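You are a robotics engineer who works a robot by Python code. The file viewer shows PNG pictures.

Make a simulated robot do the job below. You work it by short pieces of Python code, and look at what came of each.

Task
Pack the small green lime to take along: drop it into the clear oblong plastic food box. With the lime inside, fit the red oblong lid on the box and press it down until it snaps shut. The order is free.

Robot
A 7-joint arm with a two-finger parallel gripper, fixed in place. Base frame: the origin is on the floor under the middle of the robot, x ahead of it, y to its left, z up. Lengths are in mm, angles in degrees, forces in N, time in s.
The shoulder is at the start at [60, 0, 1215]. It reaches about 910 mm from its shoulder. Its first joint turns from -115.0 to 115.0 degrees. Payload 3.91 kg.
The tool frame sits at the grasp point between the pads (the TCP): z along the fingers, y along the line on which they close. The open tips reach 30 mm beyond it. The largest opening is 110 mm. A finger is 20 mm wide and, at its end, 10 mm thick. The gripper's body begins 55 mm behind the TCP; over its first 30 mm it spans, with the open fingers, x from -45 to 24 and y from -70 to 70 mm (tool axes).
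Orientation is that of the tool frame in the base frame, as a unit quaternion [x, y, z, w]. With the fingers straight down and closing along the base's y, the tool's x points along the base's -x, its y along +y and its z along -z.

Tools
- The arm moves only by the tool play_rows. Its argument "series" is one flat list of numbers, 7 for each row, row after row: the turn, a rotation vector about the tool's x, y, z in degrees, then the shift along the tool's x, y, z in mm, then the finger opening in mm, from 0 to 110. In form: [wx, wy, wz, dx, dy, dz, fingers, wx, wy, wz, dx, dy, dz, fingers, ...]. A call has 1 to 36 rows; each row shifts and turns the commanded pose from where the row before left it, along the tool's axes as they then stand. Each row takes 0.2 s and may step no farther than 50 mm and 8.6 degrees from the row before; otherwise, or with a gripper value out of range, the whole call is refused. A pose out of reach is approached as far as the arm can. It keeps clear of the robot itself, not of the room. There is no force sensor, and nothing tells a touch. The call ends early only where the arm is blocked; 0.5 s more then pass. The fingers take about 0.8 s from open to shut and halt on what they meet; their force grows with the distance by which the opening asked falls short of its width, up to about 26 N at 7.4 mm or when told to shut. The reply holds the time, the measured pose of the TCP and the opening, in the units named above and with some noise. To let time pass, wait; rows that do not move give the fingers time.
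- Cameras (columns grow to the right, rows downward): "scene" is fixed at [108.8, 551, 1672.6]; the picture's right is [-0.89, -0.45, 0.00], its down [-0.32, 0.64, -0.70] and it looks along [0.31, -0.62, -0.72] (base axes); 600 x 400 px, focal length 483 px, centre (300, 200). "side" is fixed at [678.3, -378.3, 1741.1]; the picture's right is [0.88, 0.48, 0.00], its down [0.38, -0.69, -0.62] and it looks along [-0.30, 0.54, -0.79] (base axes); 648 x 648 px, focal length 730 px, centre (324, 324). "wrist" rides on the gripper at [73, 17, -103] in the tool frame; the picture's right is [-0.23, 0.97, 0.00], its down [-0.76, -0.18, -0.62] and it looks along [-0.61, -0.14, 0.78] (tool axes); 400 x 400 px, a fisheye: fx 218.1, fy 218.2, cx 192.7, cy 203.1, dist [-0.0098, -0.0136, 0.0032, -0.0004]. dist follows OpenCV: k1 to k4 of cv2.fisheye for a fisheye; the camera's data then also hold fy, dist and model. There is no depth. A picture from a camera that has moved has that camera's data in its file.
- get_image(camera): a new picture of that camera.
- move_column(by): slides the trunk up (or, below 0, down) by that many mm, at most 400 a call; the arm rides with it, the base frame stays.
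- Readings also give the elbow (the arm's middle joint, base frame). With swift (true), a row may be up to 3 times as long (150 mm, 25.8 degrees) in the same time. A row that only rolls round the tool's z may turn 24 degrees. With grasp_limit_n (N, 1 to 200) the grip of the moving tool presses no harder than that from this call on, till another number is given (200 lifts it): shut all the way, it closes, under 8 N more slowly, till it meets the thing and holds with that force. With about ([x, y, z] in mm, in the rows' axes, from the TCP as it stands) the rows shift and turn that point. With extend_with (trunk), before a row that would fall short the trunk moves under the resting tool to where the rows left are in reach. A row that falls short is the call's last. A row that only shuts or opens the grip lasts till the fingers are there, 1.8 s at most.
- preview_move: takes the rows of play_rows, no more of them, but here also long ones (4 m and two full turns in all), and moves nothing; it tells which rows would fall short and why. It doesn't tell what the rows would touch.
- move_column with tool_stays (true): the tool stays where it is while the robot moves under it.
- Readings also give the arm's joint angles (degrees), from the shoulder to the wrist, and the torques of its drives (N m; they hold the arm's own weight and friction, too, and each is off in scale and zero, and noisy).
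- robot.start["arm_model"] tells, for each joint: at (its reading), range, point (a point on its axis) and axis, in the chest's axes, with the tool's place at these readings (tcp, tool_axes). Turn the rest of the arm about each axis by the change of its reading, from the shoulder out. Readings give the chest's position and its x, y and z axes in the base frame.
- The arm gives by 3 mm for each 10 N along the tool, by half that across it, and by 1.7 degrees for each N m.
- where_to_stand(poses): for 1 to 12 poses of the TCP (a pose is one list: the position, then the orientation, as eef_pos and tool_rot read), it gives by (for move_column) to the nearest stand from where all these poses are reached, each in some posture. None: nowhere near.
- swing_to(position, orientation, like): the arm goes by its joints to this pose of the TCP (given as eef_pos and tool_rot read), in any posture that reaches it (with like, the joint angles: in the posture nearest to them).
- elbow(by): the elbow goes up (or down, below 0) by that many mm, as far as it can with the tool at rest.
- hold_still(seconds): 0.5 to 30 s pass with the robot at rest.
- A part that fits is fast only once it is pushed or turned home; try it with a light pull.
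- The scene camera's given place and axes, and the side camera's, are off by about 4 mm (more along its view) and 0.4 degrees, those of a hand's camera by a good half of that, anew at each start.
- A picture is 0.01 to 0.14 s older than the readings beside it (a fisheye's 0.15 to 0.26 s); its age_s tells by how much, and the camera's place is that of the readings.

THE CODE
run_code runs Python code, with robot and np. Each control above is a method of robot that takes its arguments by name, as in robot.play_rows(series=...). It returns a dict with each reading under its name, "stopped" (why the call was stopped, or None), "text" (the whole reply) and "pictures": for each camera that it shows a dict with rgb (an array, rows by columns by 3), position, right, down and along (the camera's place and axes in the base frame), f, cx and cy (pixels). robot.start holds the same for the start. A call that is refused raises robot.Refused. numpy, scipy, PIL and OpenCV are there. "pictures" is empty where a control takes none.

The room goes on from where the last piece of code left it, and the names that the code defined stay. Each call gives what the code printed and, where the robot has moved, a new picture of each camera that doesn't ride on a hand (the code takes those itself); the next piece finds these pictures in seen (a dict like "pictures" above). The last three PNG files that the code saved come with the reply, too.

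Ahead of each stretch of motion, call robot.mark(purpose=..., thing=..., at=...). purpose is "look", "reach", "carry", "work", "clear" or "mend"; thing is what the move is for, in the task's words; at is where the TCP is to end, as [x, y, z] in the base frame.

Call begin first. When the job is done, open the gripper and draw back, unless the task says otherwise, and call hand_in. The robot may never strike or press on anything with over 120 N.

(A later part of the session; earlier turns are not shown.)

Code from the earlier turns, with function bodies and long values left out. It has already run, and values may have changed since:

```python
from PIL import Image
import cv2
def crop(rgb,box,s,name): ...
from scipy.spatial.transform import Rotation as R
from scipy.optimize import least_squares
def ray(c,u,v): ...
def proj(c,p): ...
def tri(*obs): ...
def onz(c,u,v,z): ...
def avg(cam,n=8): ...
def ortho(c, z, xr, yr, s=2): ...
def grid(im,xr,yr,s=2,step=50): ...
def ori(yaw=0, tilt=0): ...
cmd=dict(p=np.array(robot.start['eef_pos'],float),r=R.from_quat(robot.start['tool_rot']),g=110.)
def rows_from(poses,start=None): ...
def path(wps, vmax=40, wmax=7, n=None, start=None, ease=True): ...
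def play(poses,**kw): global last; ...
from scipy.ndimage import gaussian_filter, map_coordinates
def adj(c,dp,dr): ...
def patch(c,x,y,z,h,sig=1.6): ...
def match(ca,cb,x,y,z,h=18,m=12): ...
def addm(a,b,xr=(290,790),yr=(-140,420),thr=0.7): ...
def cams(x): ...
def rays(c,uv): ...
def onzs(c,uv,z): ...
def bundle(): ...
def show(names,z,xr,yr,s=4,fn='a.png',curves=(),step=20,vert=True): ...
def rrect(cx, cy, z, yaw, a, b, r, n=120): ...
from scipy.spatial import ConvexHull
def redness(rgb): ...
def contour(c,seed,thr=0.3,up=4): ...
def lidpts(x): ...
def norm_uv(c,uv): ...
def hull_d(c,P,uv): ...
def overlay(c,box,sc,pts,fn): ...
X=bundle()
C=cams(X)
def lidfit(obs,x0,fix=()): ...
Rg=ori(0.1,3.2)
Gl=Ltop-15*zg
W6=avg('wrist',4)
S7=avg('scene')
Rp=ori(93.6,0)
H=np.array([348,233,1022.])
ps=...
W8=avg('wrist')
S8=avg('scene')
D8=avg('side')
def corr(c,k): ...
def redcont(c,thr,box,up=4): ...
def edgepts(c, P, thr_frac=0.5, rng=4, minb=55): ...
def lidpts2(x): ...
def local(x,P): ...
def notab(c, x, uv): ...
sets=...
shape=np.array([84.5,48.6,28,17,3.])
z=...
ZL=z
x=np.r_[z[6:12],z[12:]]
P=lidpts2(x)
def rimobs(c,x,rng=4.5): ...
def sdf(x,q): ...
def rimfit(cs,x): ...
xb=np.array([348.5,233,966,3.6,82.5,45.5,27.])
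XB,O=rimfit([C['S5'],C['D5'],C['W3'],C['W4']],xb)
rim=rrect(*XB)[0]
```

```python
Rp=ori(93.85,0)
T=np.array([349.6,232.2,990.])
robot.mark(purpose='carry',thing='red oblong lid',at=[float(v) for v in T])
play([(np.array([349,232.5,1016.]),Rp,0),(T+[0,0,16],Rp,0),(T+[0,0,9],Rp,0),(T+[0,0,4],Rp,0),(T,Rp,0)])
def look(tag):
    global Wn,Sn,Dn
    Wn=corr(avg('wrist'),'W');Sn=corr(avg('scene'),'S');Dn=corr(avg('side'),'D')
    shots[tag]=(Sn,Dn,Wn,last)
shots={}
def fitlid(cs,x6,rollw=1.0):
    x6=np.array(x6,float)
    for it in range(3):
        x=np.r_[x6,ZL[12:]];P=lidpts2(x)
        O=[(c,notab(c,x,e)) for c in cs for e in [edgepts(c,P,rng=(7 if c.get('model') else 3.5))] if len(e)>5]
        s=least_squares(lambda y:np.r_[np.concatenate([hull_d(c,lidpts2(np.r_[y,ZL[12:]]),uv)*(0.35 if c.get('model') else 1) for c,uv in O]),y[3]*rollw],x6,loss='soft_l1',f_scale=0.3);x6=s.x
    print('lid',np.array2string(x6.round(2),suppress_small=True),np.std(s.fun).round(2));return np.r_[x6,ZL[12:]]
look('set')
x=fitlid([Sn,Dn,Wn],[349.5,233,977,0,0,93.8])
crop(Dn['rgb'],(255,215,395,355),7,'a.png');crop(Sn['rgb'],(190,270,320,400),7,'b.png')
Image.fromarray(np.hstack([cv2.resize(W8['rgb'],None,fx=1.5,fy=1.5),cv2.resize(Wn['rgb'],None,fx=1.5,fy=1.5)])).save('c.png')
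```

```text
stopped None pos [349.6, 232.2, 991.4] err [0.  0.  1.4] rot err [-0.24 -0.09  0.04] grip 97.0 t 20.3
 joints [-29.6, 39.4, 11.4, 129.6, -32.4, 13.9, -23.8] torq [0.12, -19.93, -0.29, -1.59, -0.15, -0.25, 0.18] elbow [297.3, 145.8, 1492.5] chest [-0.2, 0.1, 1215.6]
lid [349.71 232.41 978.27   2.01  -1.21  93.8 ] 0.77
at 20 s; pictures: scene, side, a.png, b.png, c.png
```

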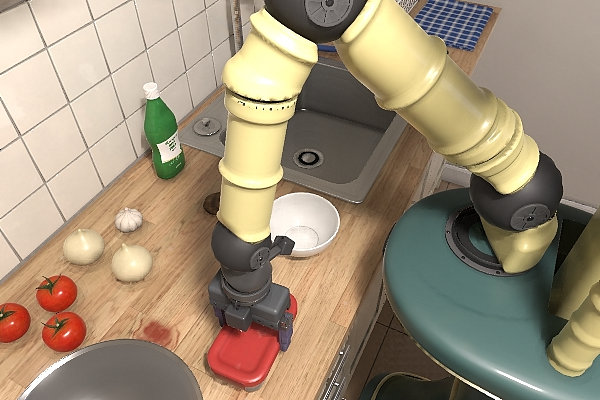

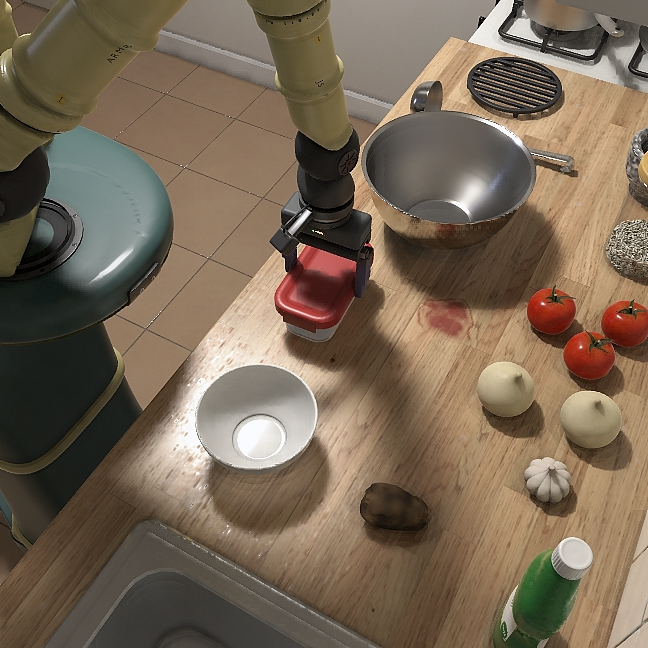

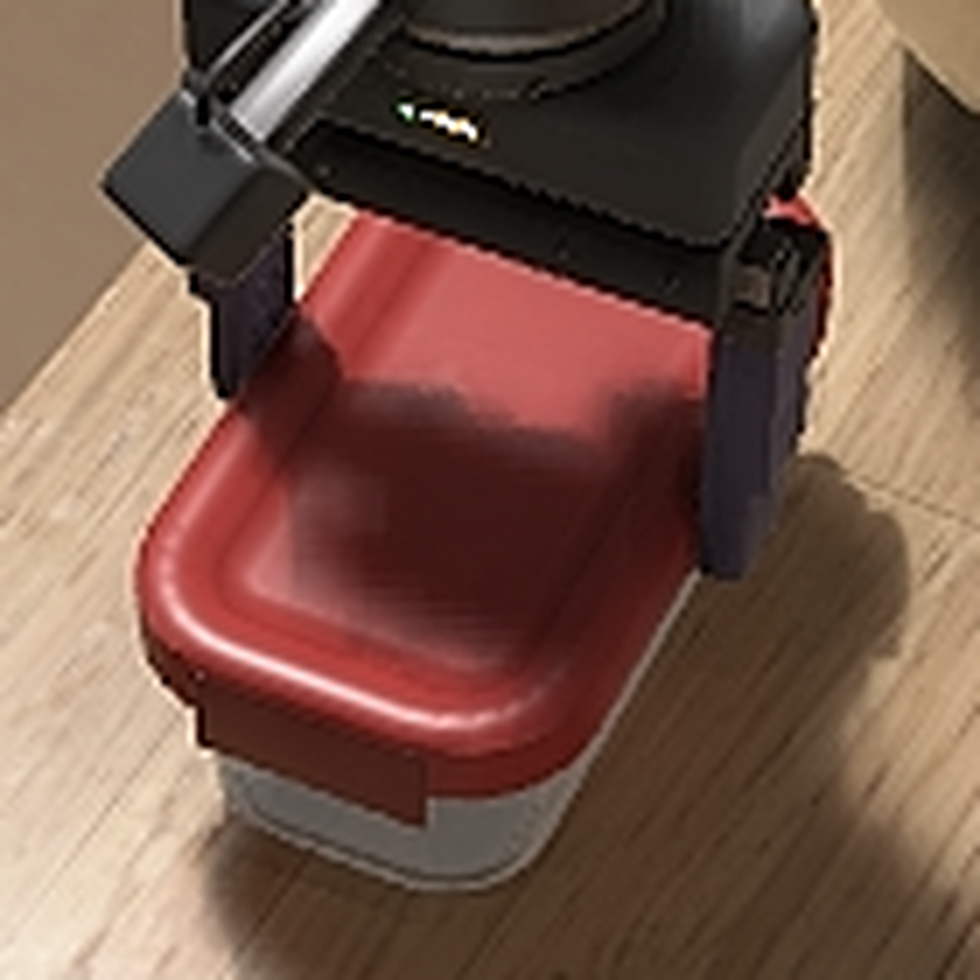

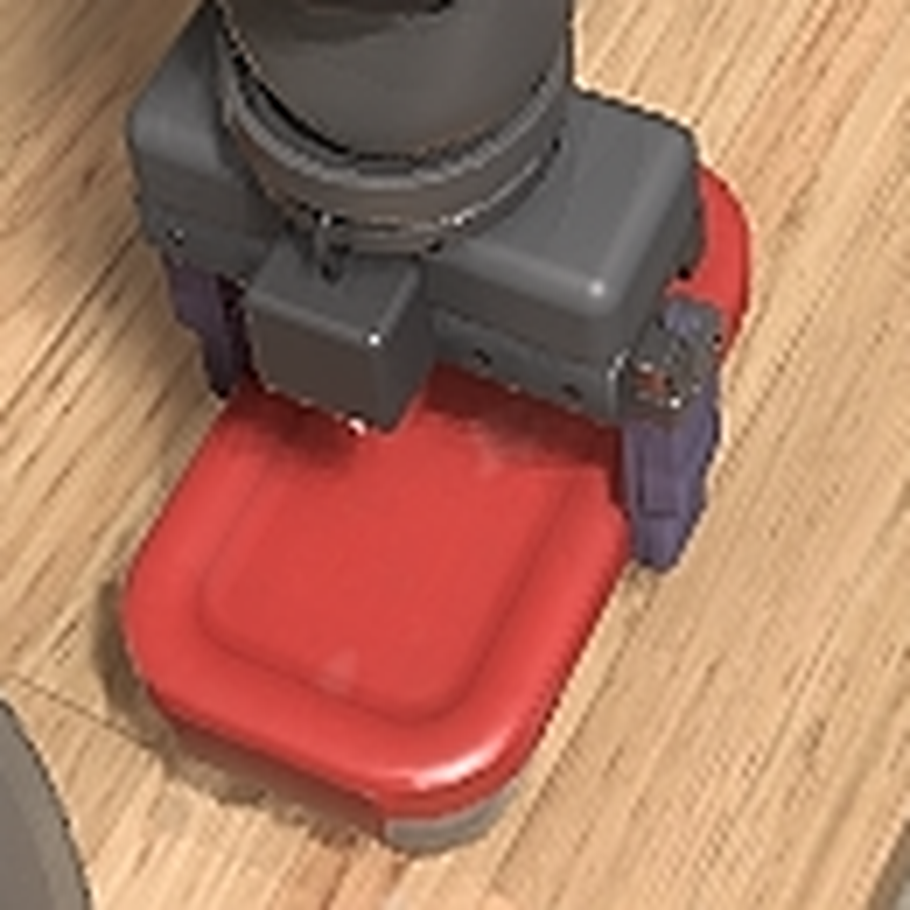

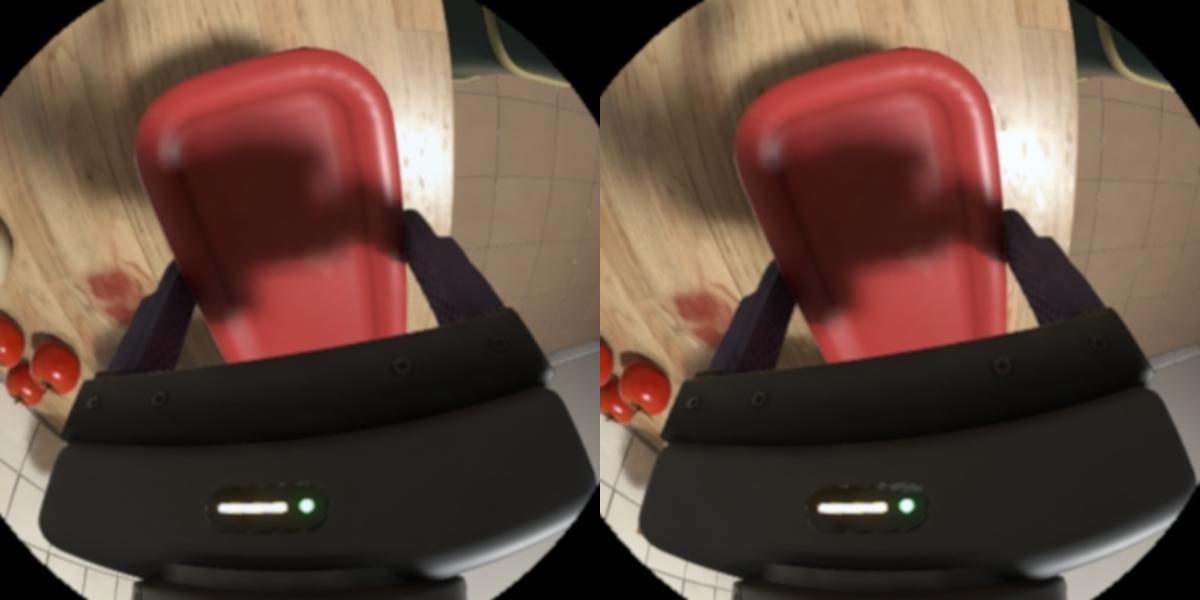

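```python
robot.mark(purpose='work',thing='red oblong lid',at=[349.6,232.2,984])
play([(T-[0,0,3],Rp,0),(T-[0,0,6],Rp,0)])
play([(T-[0,0,9],Rp,0),(T-[0,0,12],Rp,0)])
look('p1')
x=fitlid([Sn,Dn,Wn],[349.5,233,975,0,0,93.8])
crop(Dn['rgb'],(255,215,395,355),7,'a.png');crop(Sn['rgb'],(190,270,320,400),7,'b.png')
Image.fromarray(np.hstack([cv2.resize(W8['rgb'],None,fx=1.5,fy=1.5),cv2.resize(Wn['rgb'],None,fx=1.5,fy=1.5)])).save('c.png')
```

```text
stopped None pos [350.0, 231.8, 990.5] err [ 0.4 -0.4  6.5] rot err [-0.49 -0.02  0.12] grip 97.0 t 20.9
 joints [-29.9, 39.6, 11.1, 129.4, -32.5, 13.8, -23.6] torq [-0.72, -12.56, 0.18, -0.36, 0.07, -0.57, 0.2] elbow [296.3, 143.4, 1491.7] chest [0.2, -0.4, 1215.4]
stopped None pos [349.9, 231.6, 990.0] err [ 0.3 -0.6 12. ] rot err [ 0.01 -0.16  0.12] grip 97.1 t 21.7
 joints [-29.7, 39.7, 11.1, 129.6, -32.7, 13.1, -23.6] torq [0.13, -6.15, -1.4, 1.16, -0.14, -0.47, 0.23] elbow [296.3, 142.9, 1489.0] chest [-1.9, -0.3, 1213.8]
lid [349.26 231.84 978.09   3.23  -0.58  93.67] 0.92
at 22 s; pictures: scene, side, a.png, b.png, c.png
```

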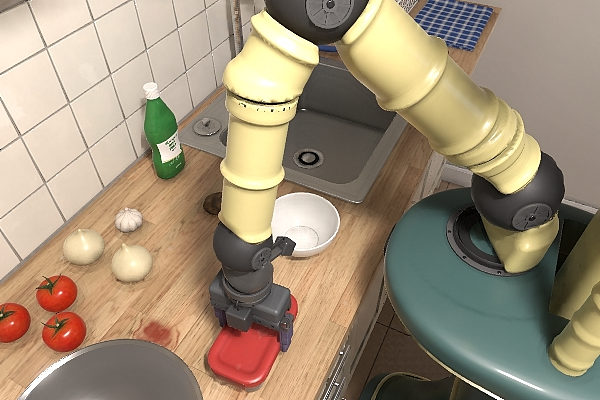

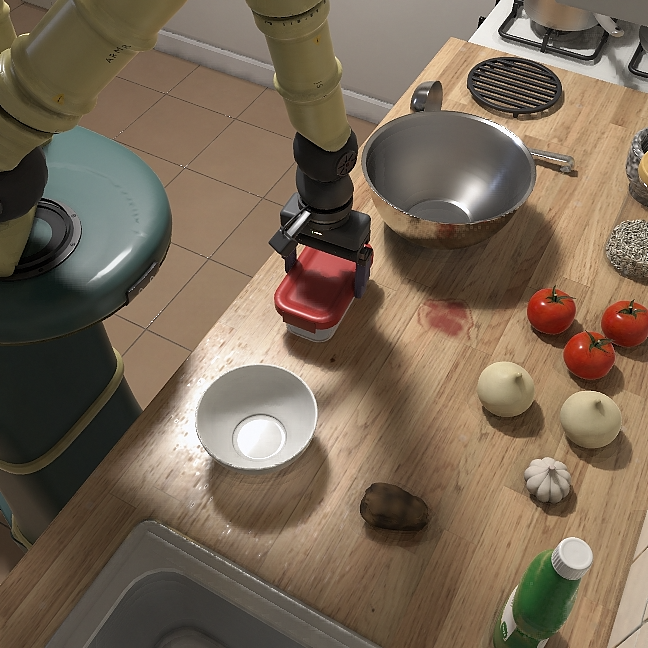

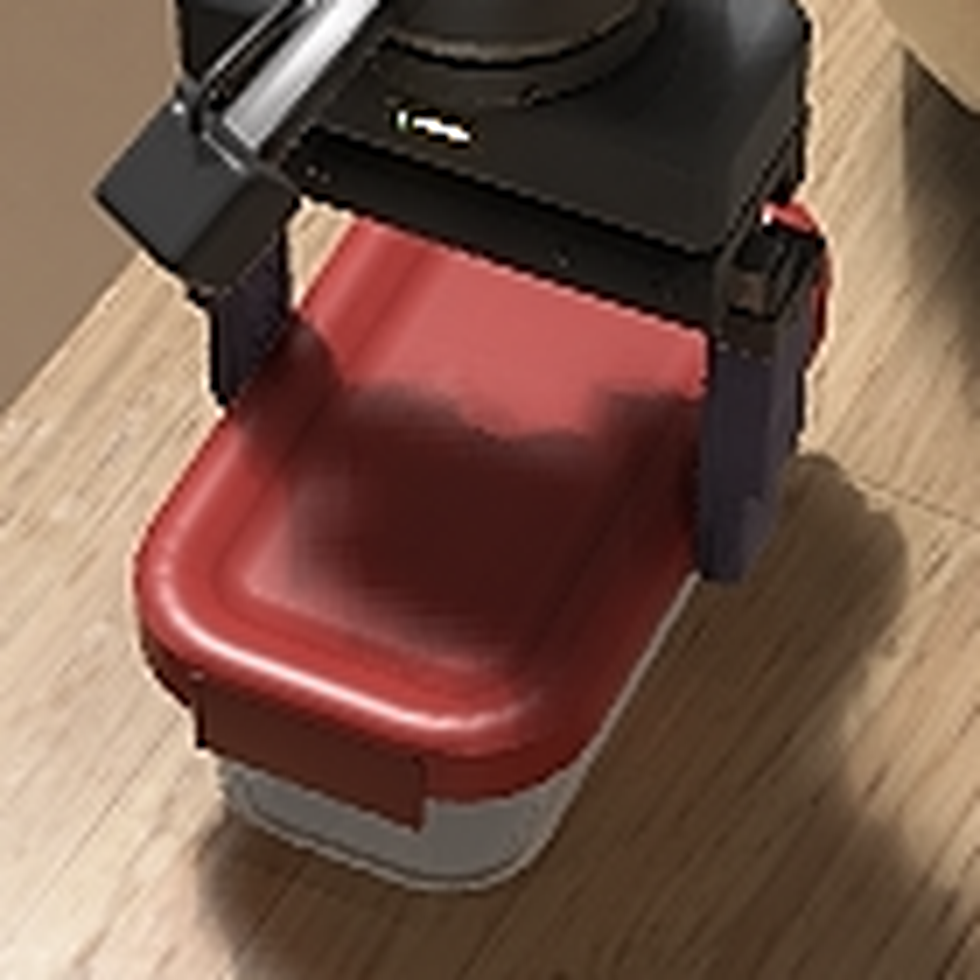

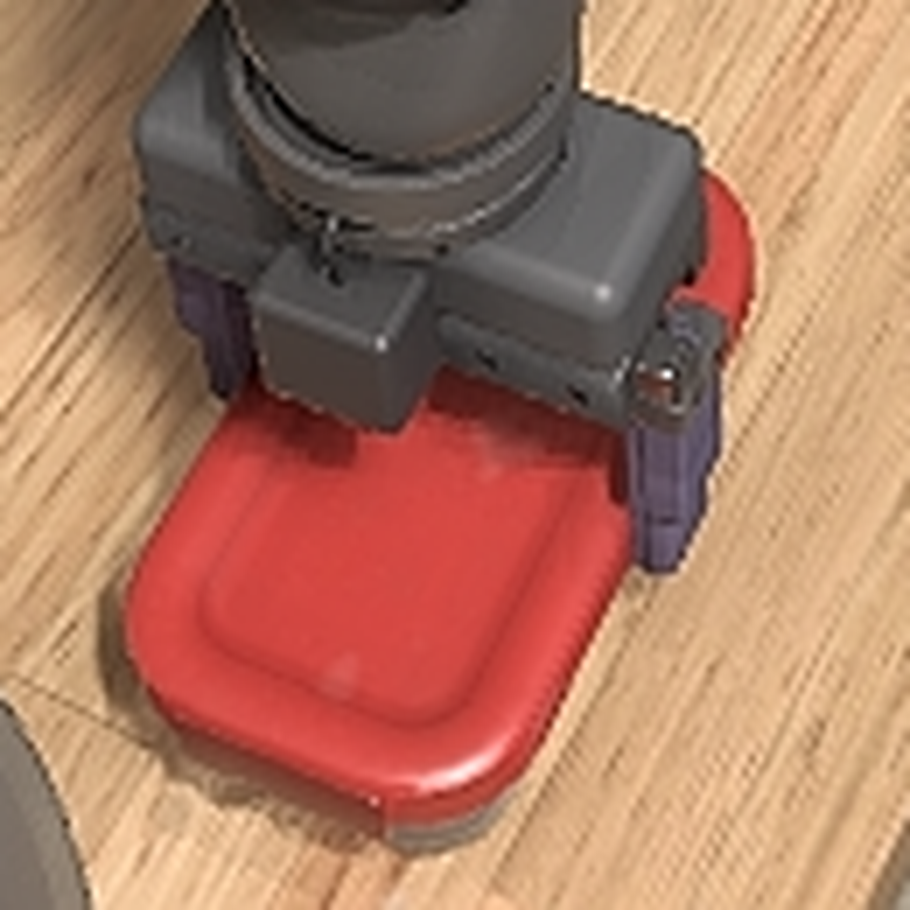

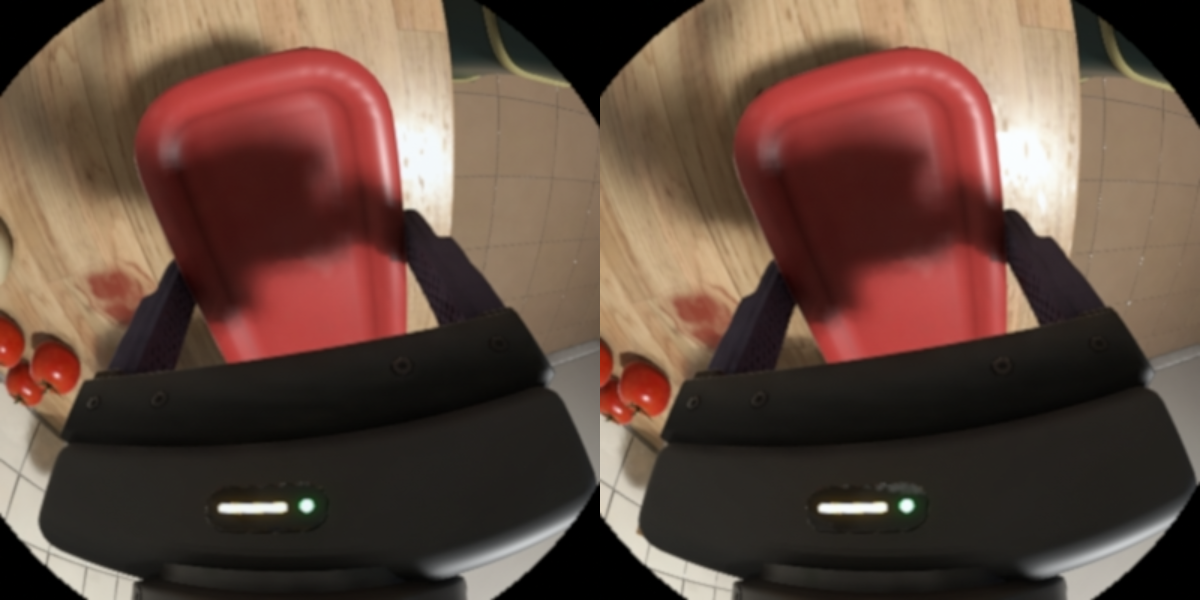

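```python
z0=last['eef_pos'][2]
for d in (16,20):
    play([(T-[0,0,d-2],Rp,0),(T-[0,0,d],Rp,0)])
    if last['stopped'] or last['eef_pos'][2]<z0-2: break
look('p2')
x=fitlid([Sn,Dn,Wn],[349.5,233,975,0,0,93.8])
crop(Dn['rgb'],(255,215,395,355),7,'a.png');crop(Sn['rgb'],(190,270,320,400),7,'b.png')
Image.fromarray(np.hstack([cv2.resize(W8['rgb'],None,fx=1.5,fy=1.5),cv2.resize(Wn['rgb'],None,fx=1.5,fy=1.5)])).save('c.png')
```

```text
stopped None pos [348.9, 231.6, 986.0] err [-0.7 -0.6 12. ] rot err [ 0.17 -0.16  0.12] grip 97.3 t 22.5
 joints [-30.2, 40.3, 10.5, 129.6, -32.9, 12.4, -23.4] torq [-0.14, -5.9, -1.5, 1.34, -0.08, -0.57, 0.17] elbow [297.0, 148.2, 1488.2] chest [-2.1, -0.5, 1213.7]
lid [349.04 231.75 977.26   2.15  -0.07  93.65] 0.95
at 22 s; pictures: scene, side, a.png, b.png, c.png
```

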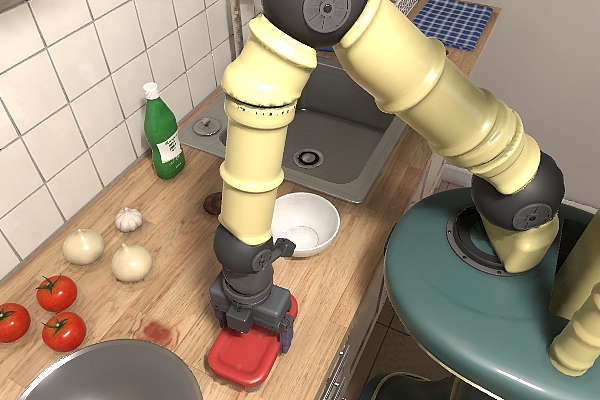

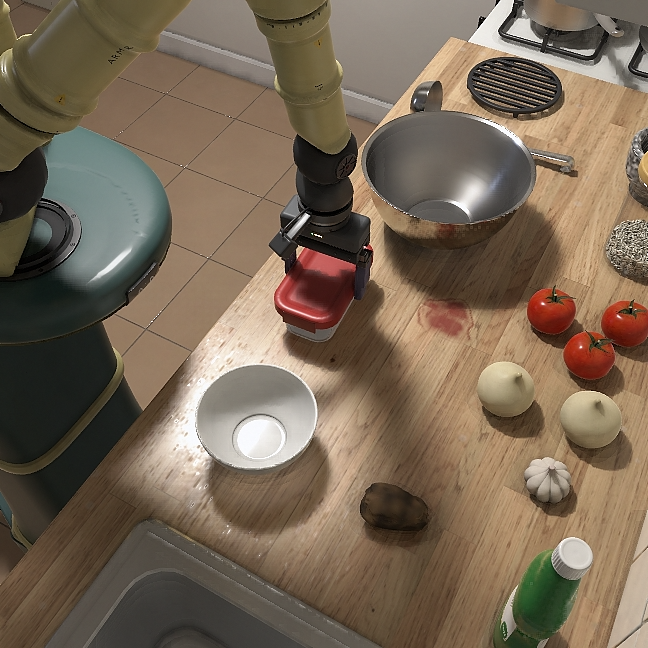

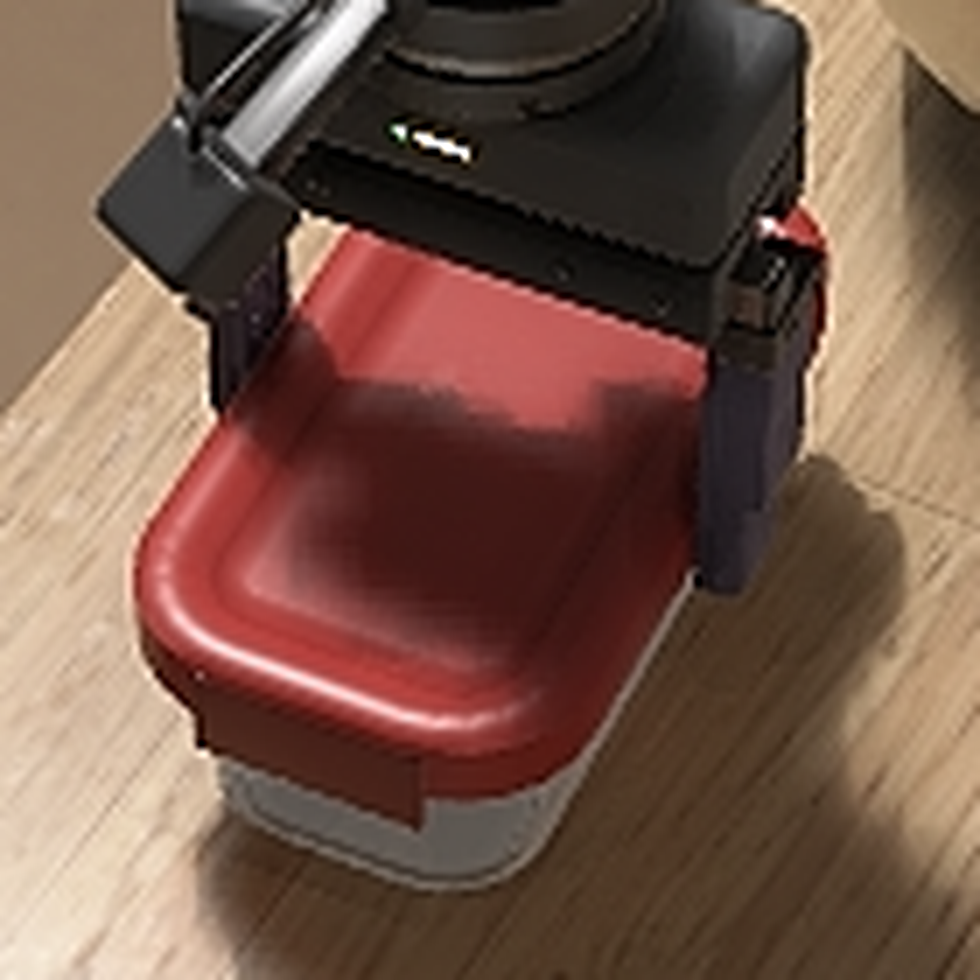

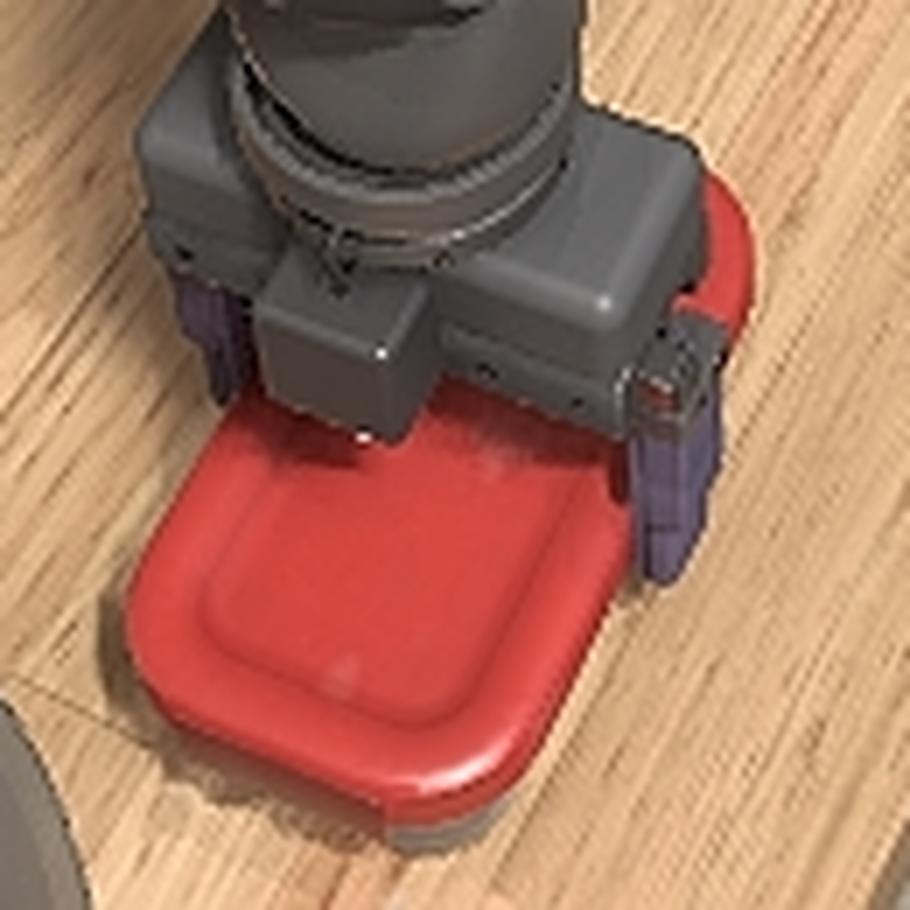

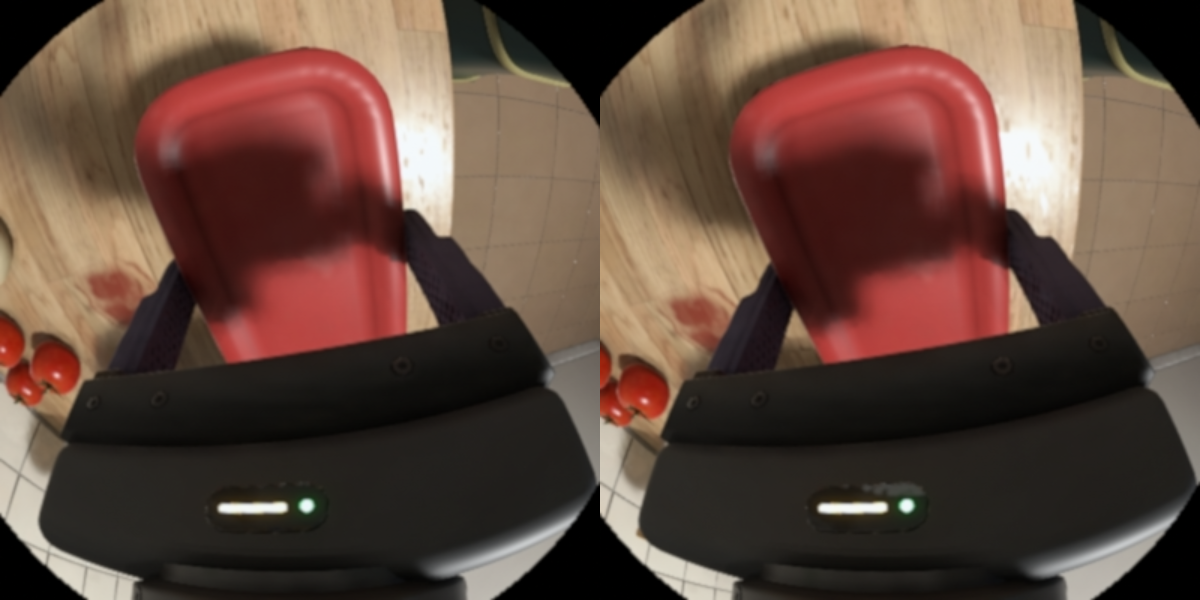

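```python
c0=np.array([349.3,232.0,0])
def at(z): return c0+[0,0,z]
robot.mark(purpose='work',thing='red oblong lid',at=[349.3,232.0,1003])
play([(at(981),Rp,0),(at(986),Rp,0),(at(986),Rp,108),(at(996),Rp,108),(at(1010),Rp,108),(at(1017),Rp,104),(at(1018),Rp,86),(at(1017),Rp,70),(at(1014),Rp,70),(at(1010),Rp,70),(at(1006),Rp,70)])
look('t0')
x=fitlid([Sn,Dn,Wn],[349.5,233,977,0,0,93.8])
crop(Dn['rgb'],(255,215,395,355),7,'a.png');crop(Sn['rgb'],(190,270,320,400),7,'b.png');crop(Wn['rgb'],(0,0,400,400),2,'c.png')
```

```text
stopped None pos [350.1, 232.9, 1007.9] err [0.8 0.9 1.9] rot err [-0.08 -0.08 -0.12] grip 69.8 t 26.1
 joints [-27.6, 37.0, 13.9, 129.8, -31.3, 16.2, -24.7] torq [0.35, -19.92, 1.05, -1.98, 0.09, -0.19, 0.1] elbow [288.8, 130.8, 1502.2] chest [-1.1, 1.0, 1216.4]
lid [349.6  232.79 977.44   0.52   0.51  94.2 ] 0.69
at 26 s; pictures: scene, side, a.png, b.png, c.png
```

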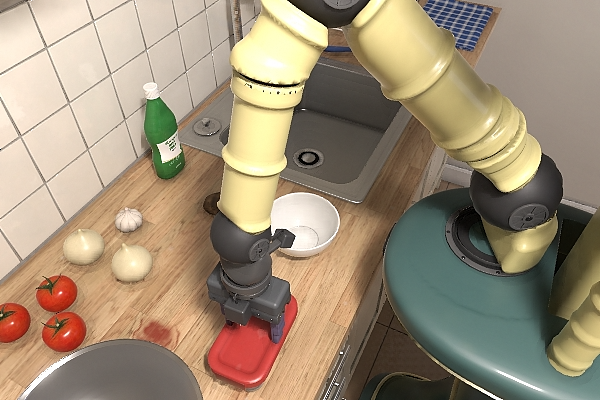

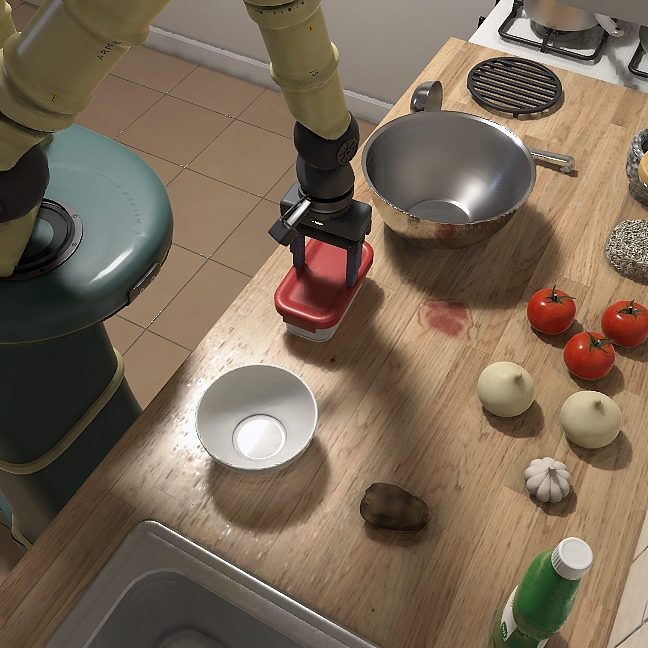

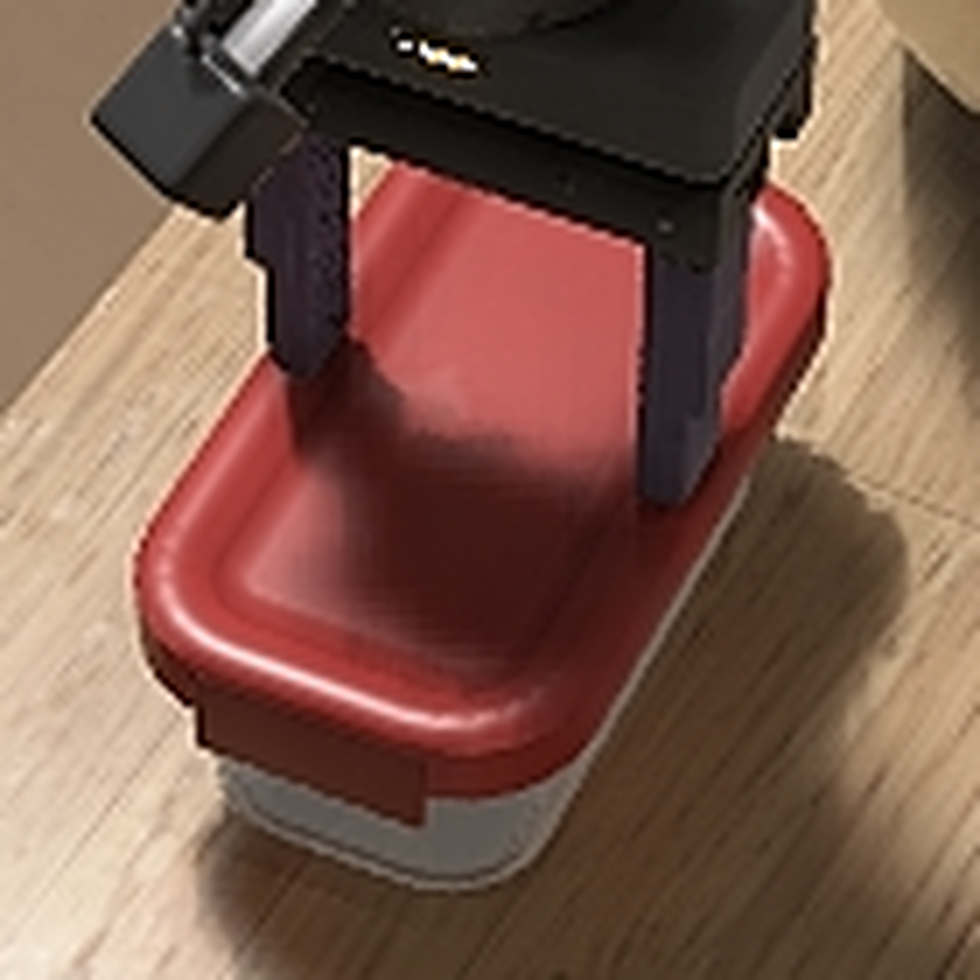

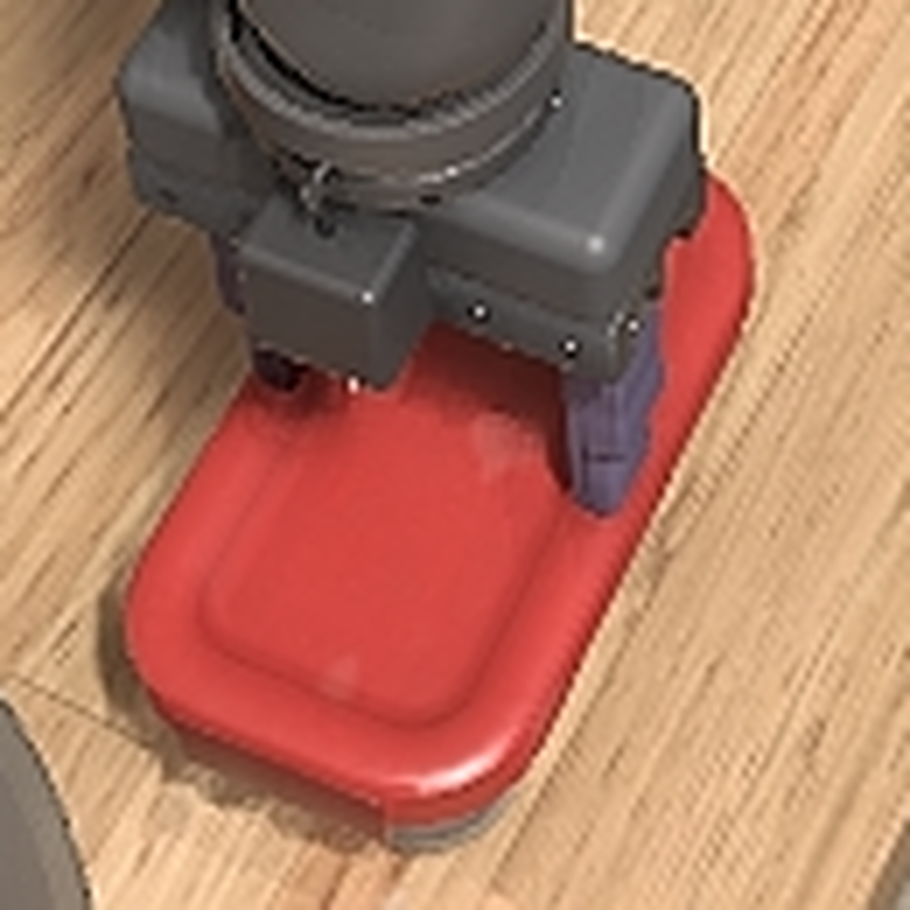

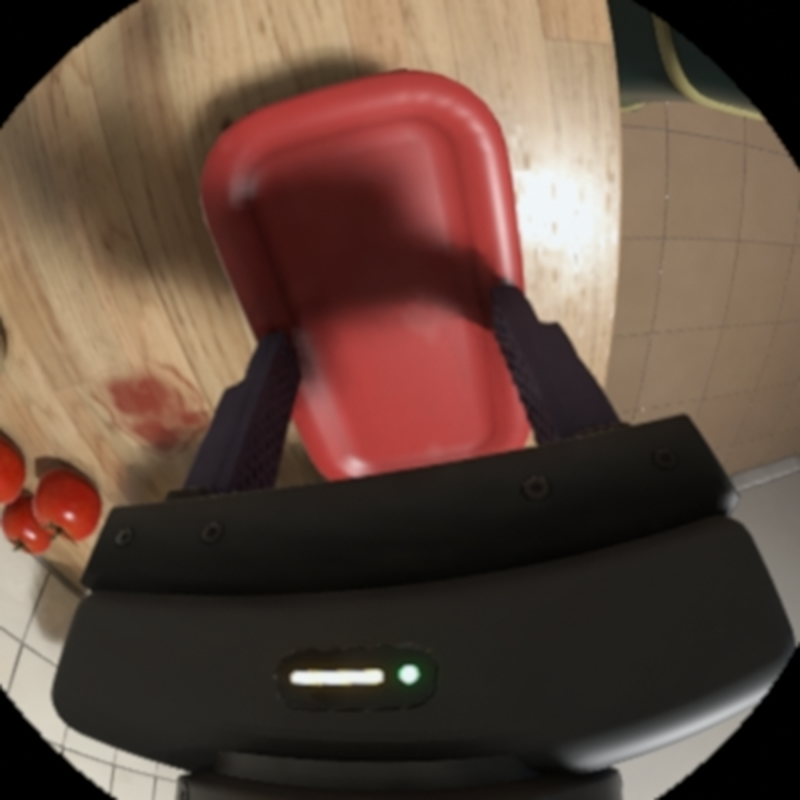

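```python
play([(at(z),Rp,70) for z in (1002,998,994,991)])
if not last['stopped'] and last['eef_pos'][2]>1004.5:
    play([(at(z),Rp,70) for z in (988.5,986)])
look('t1')
x=fitlid([Sn,Dn,Wn],[349.5,233,last['eef_pos'][2]-30,0,0,93.8])
crop(Dn['rgb'],(255,215,395,355),7,'a.png');crop(Sn['rgb'],(190,270,320,400),7,'b.png');crop(Wn['rgb'],(0,0,400,400),2,'c.png')
```

```text
stopped None pos [350.1, 232.9, 1007.7] err [ 0.8  0.9 16.7] rot err [ 0.01 -0.16 -0.12] grip 69.8 t 27.0
 joints [-27.5, 37.4, 13.9, 129.5, -31.4, 16.2, -24.7] torq [-0.55, 3.17, -1.19, 2.81, -0.15, -0.63, 0.17] elbow [292.9, 132.2, 1502.6] chest [-2.1, -2.8, 1215.7]
stopped stopped in row 2: the arm was blocked; the commanded pose is now the measured one pos [351.3, 235.2, 1008.7] err [ 2.   3.2 22.7] rot err [-0.08 -0.08 -0.12] grip 69.9 t 28.1
 joints [-27.3, 37.2, 14.3, 129.2, -31.2, 16.8, -24.8] torq [0.29, -17.88, 0.89, -0.48, 0.07, -0.08, 0.14] elbow [288.3, 128.9, 1501.0] chest [-0.4, -0.1, 1213.2]
lid [349.15 232.92 977.7    2.84   0.57  93.94] 0.98
at 28 s; pictures: scene, side, a.png, b.png, c.png
```

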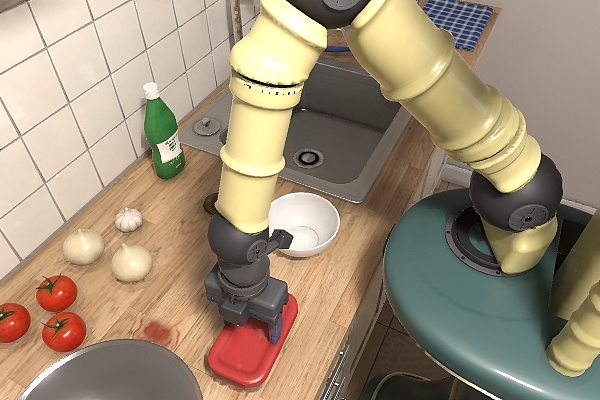

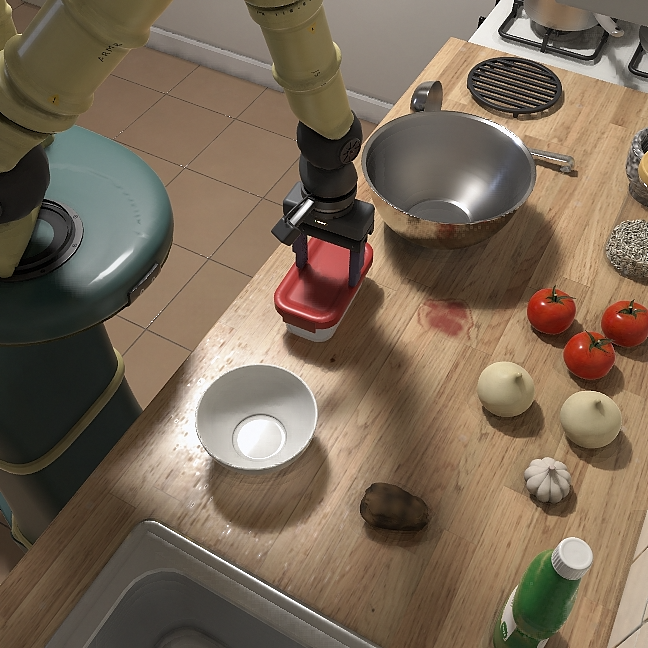

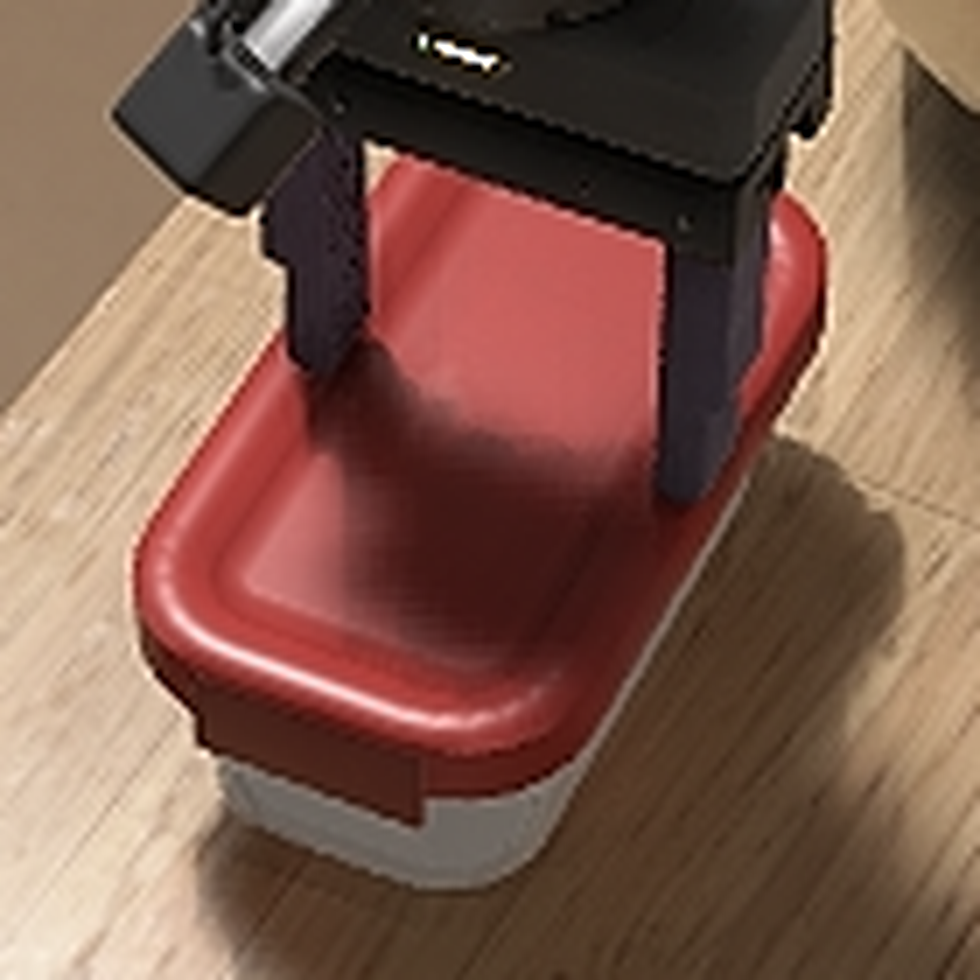

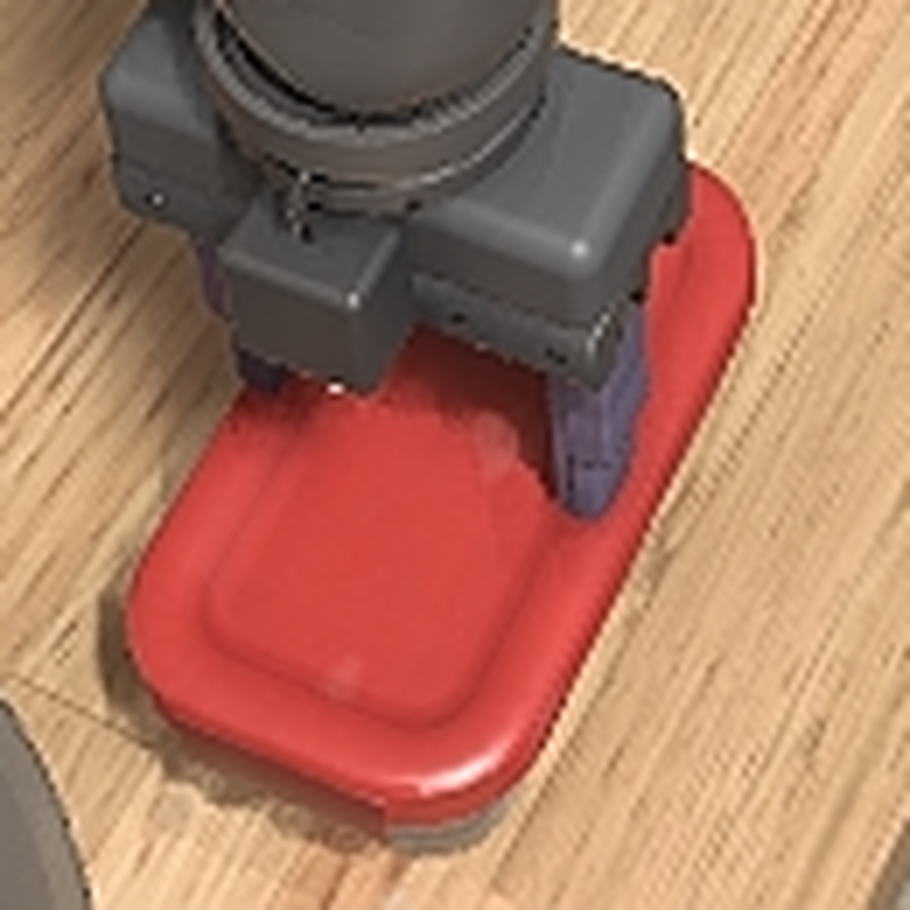

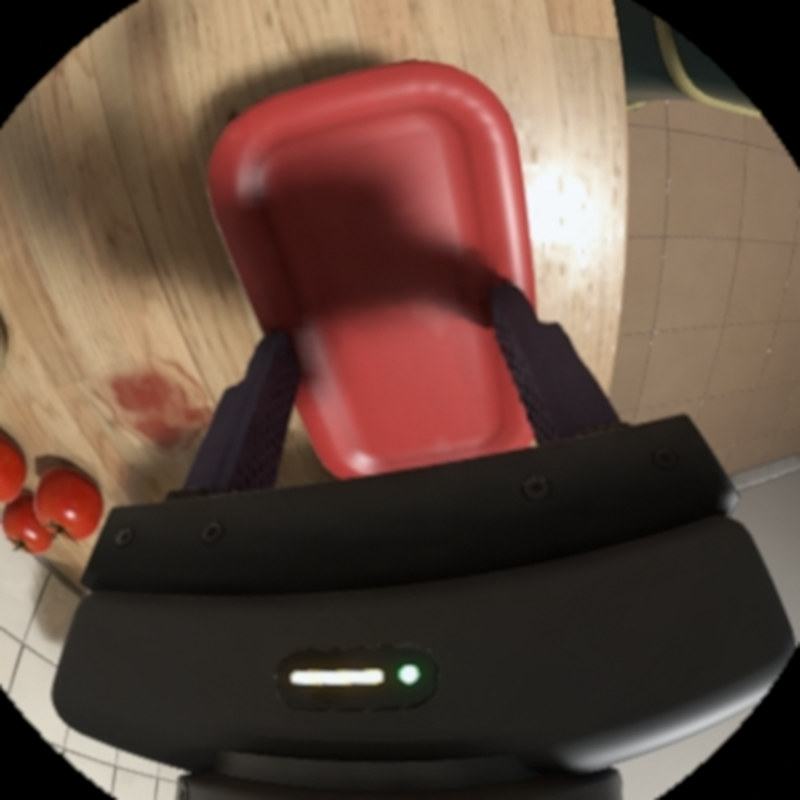

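```python
cmd.update(p=np.array(last['eef_pos'],float),r=R.from_quat(last['tool_rot']),g=70)
c0=np.array([349.4,232.7,0]);Rp=ori(93.9,0)
robot.mark(purpose='reach',thing='red oblong lid',at=[349.4,232.7,992])
play([(at(1014),Rp,70),(at(1016),Rp,90),(at(1016),Rp,110),(at(1013),Rp,110),(at(1005),Rp,110),(at(996),Rp,110),(at(992),Rp,110)])
assert last['stopped'] is None and last['eef_pos'][2]<994.5
play([(at(992),Rp,0)])
look('g')
robot.mark(purpose='work',thing='red oblong lid',at=[349.4,232.7,1004])
play([(at(z),Rp,0) for z in (995,1000,1004)])
look('pull')
def pair(tags,k,box,sc,fn):
    Image.fromarray(np.hstack([np.array(Image.fromarray(shots[t][k]['rgb']).crop(box).resize(((box[2]-box[0])*sc,(box[3]-box[1])*sc),Image.LANCZOS)) for t in tags])).save(fn)
pair(['g','pull'],1,(262,235,385,355),6,'a.png');pair(['g','pull'],0,(195,285,310,400),6,'b.png');pair(['g','pull'],2,(50,0,350,300),2,'c.png')
```

```text
stopped None pos [349.8, 231.1, 989.5] err [ 0.4 -1.6 -2.5] rot err [-0.16 -0.01 -0.17] grip 110.1 t 30.1
 joints [-29.4, 39.5, 11.4, 129.7, -32.7, 13.5, -23.5] torq [0.05, -23.01, 0.01, -1.68, -0.14, -0.25, 0.18] elbow [296.1, 142.0, 1490.0] chest [0.5, 0.1, 1215.7]
stopped None pos [349.4, 231.2, 989.4] err [ 0.  -1.5 -2.6] rot err [-0.16 -0.01 -0.17] grip 97.2 t 31.0
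 joints [-29.5, 39.6, 11.4, 129.7, -32.7, 13.5, -23.5] torq [0.53, -22.07, -0.38, -1.76, -0.06, -0.11, 0.22] elbow [295.9, 140.7, 1490.6] chest [0.4, 0.2, 1215.7]
stopped None pos [349.3, 231.5, 1002.1] err [-0.1 -1.2 -1.9] rot err [-0.16 -0.01 -0.17] grip 97.2 t 32.0
 joints [-28.1, 37.9, 13.1, 129.8, -31.9, 15.4, -24.3] torq [0.5, -23.37, 0.99, -1.71, -0.08, -0.17, 0.09] elbow [291.4, 131.5, 1501.2] chest [0.5, 0.2, 1215.7]
at 32 s; pictures: scene, side, a.png, b.png, c.png
```

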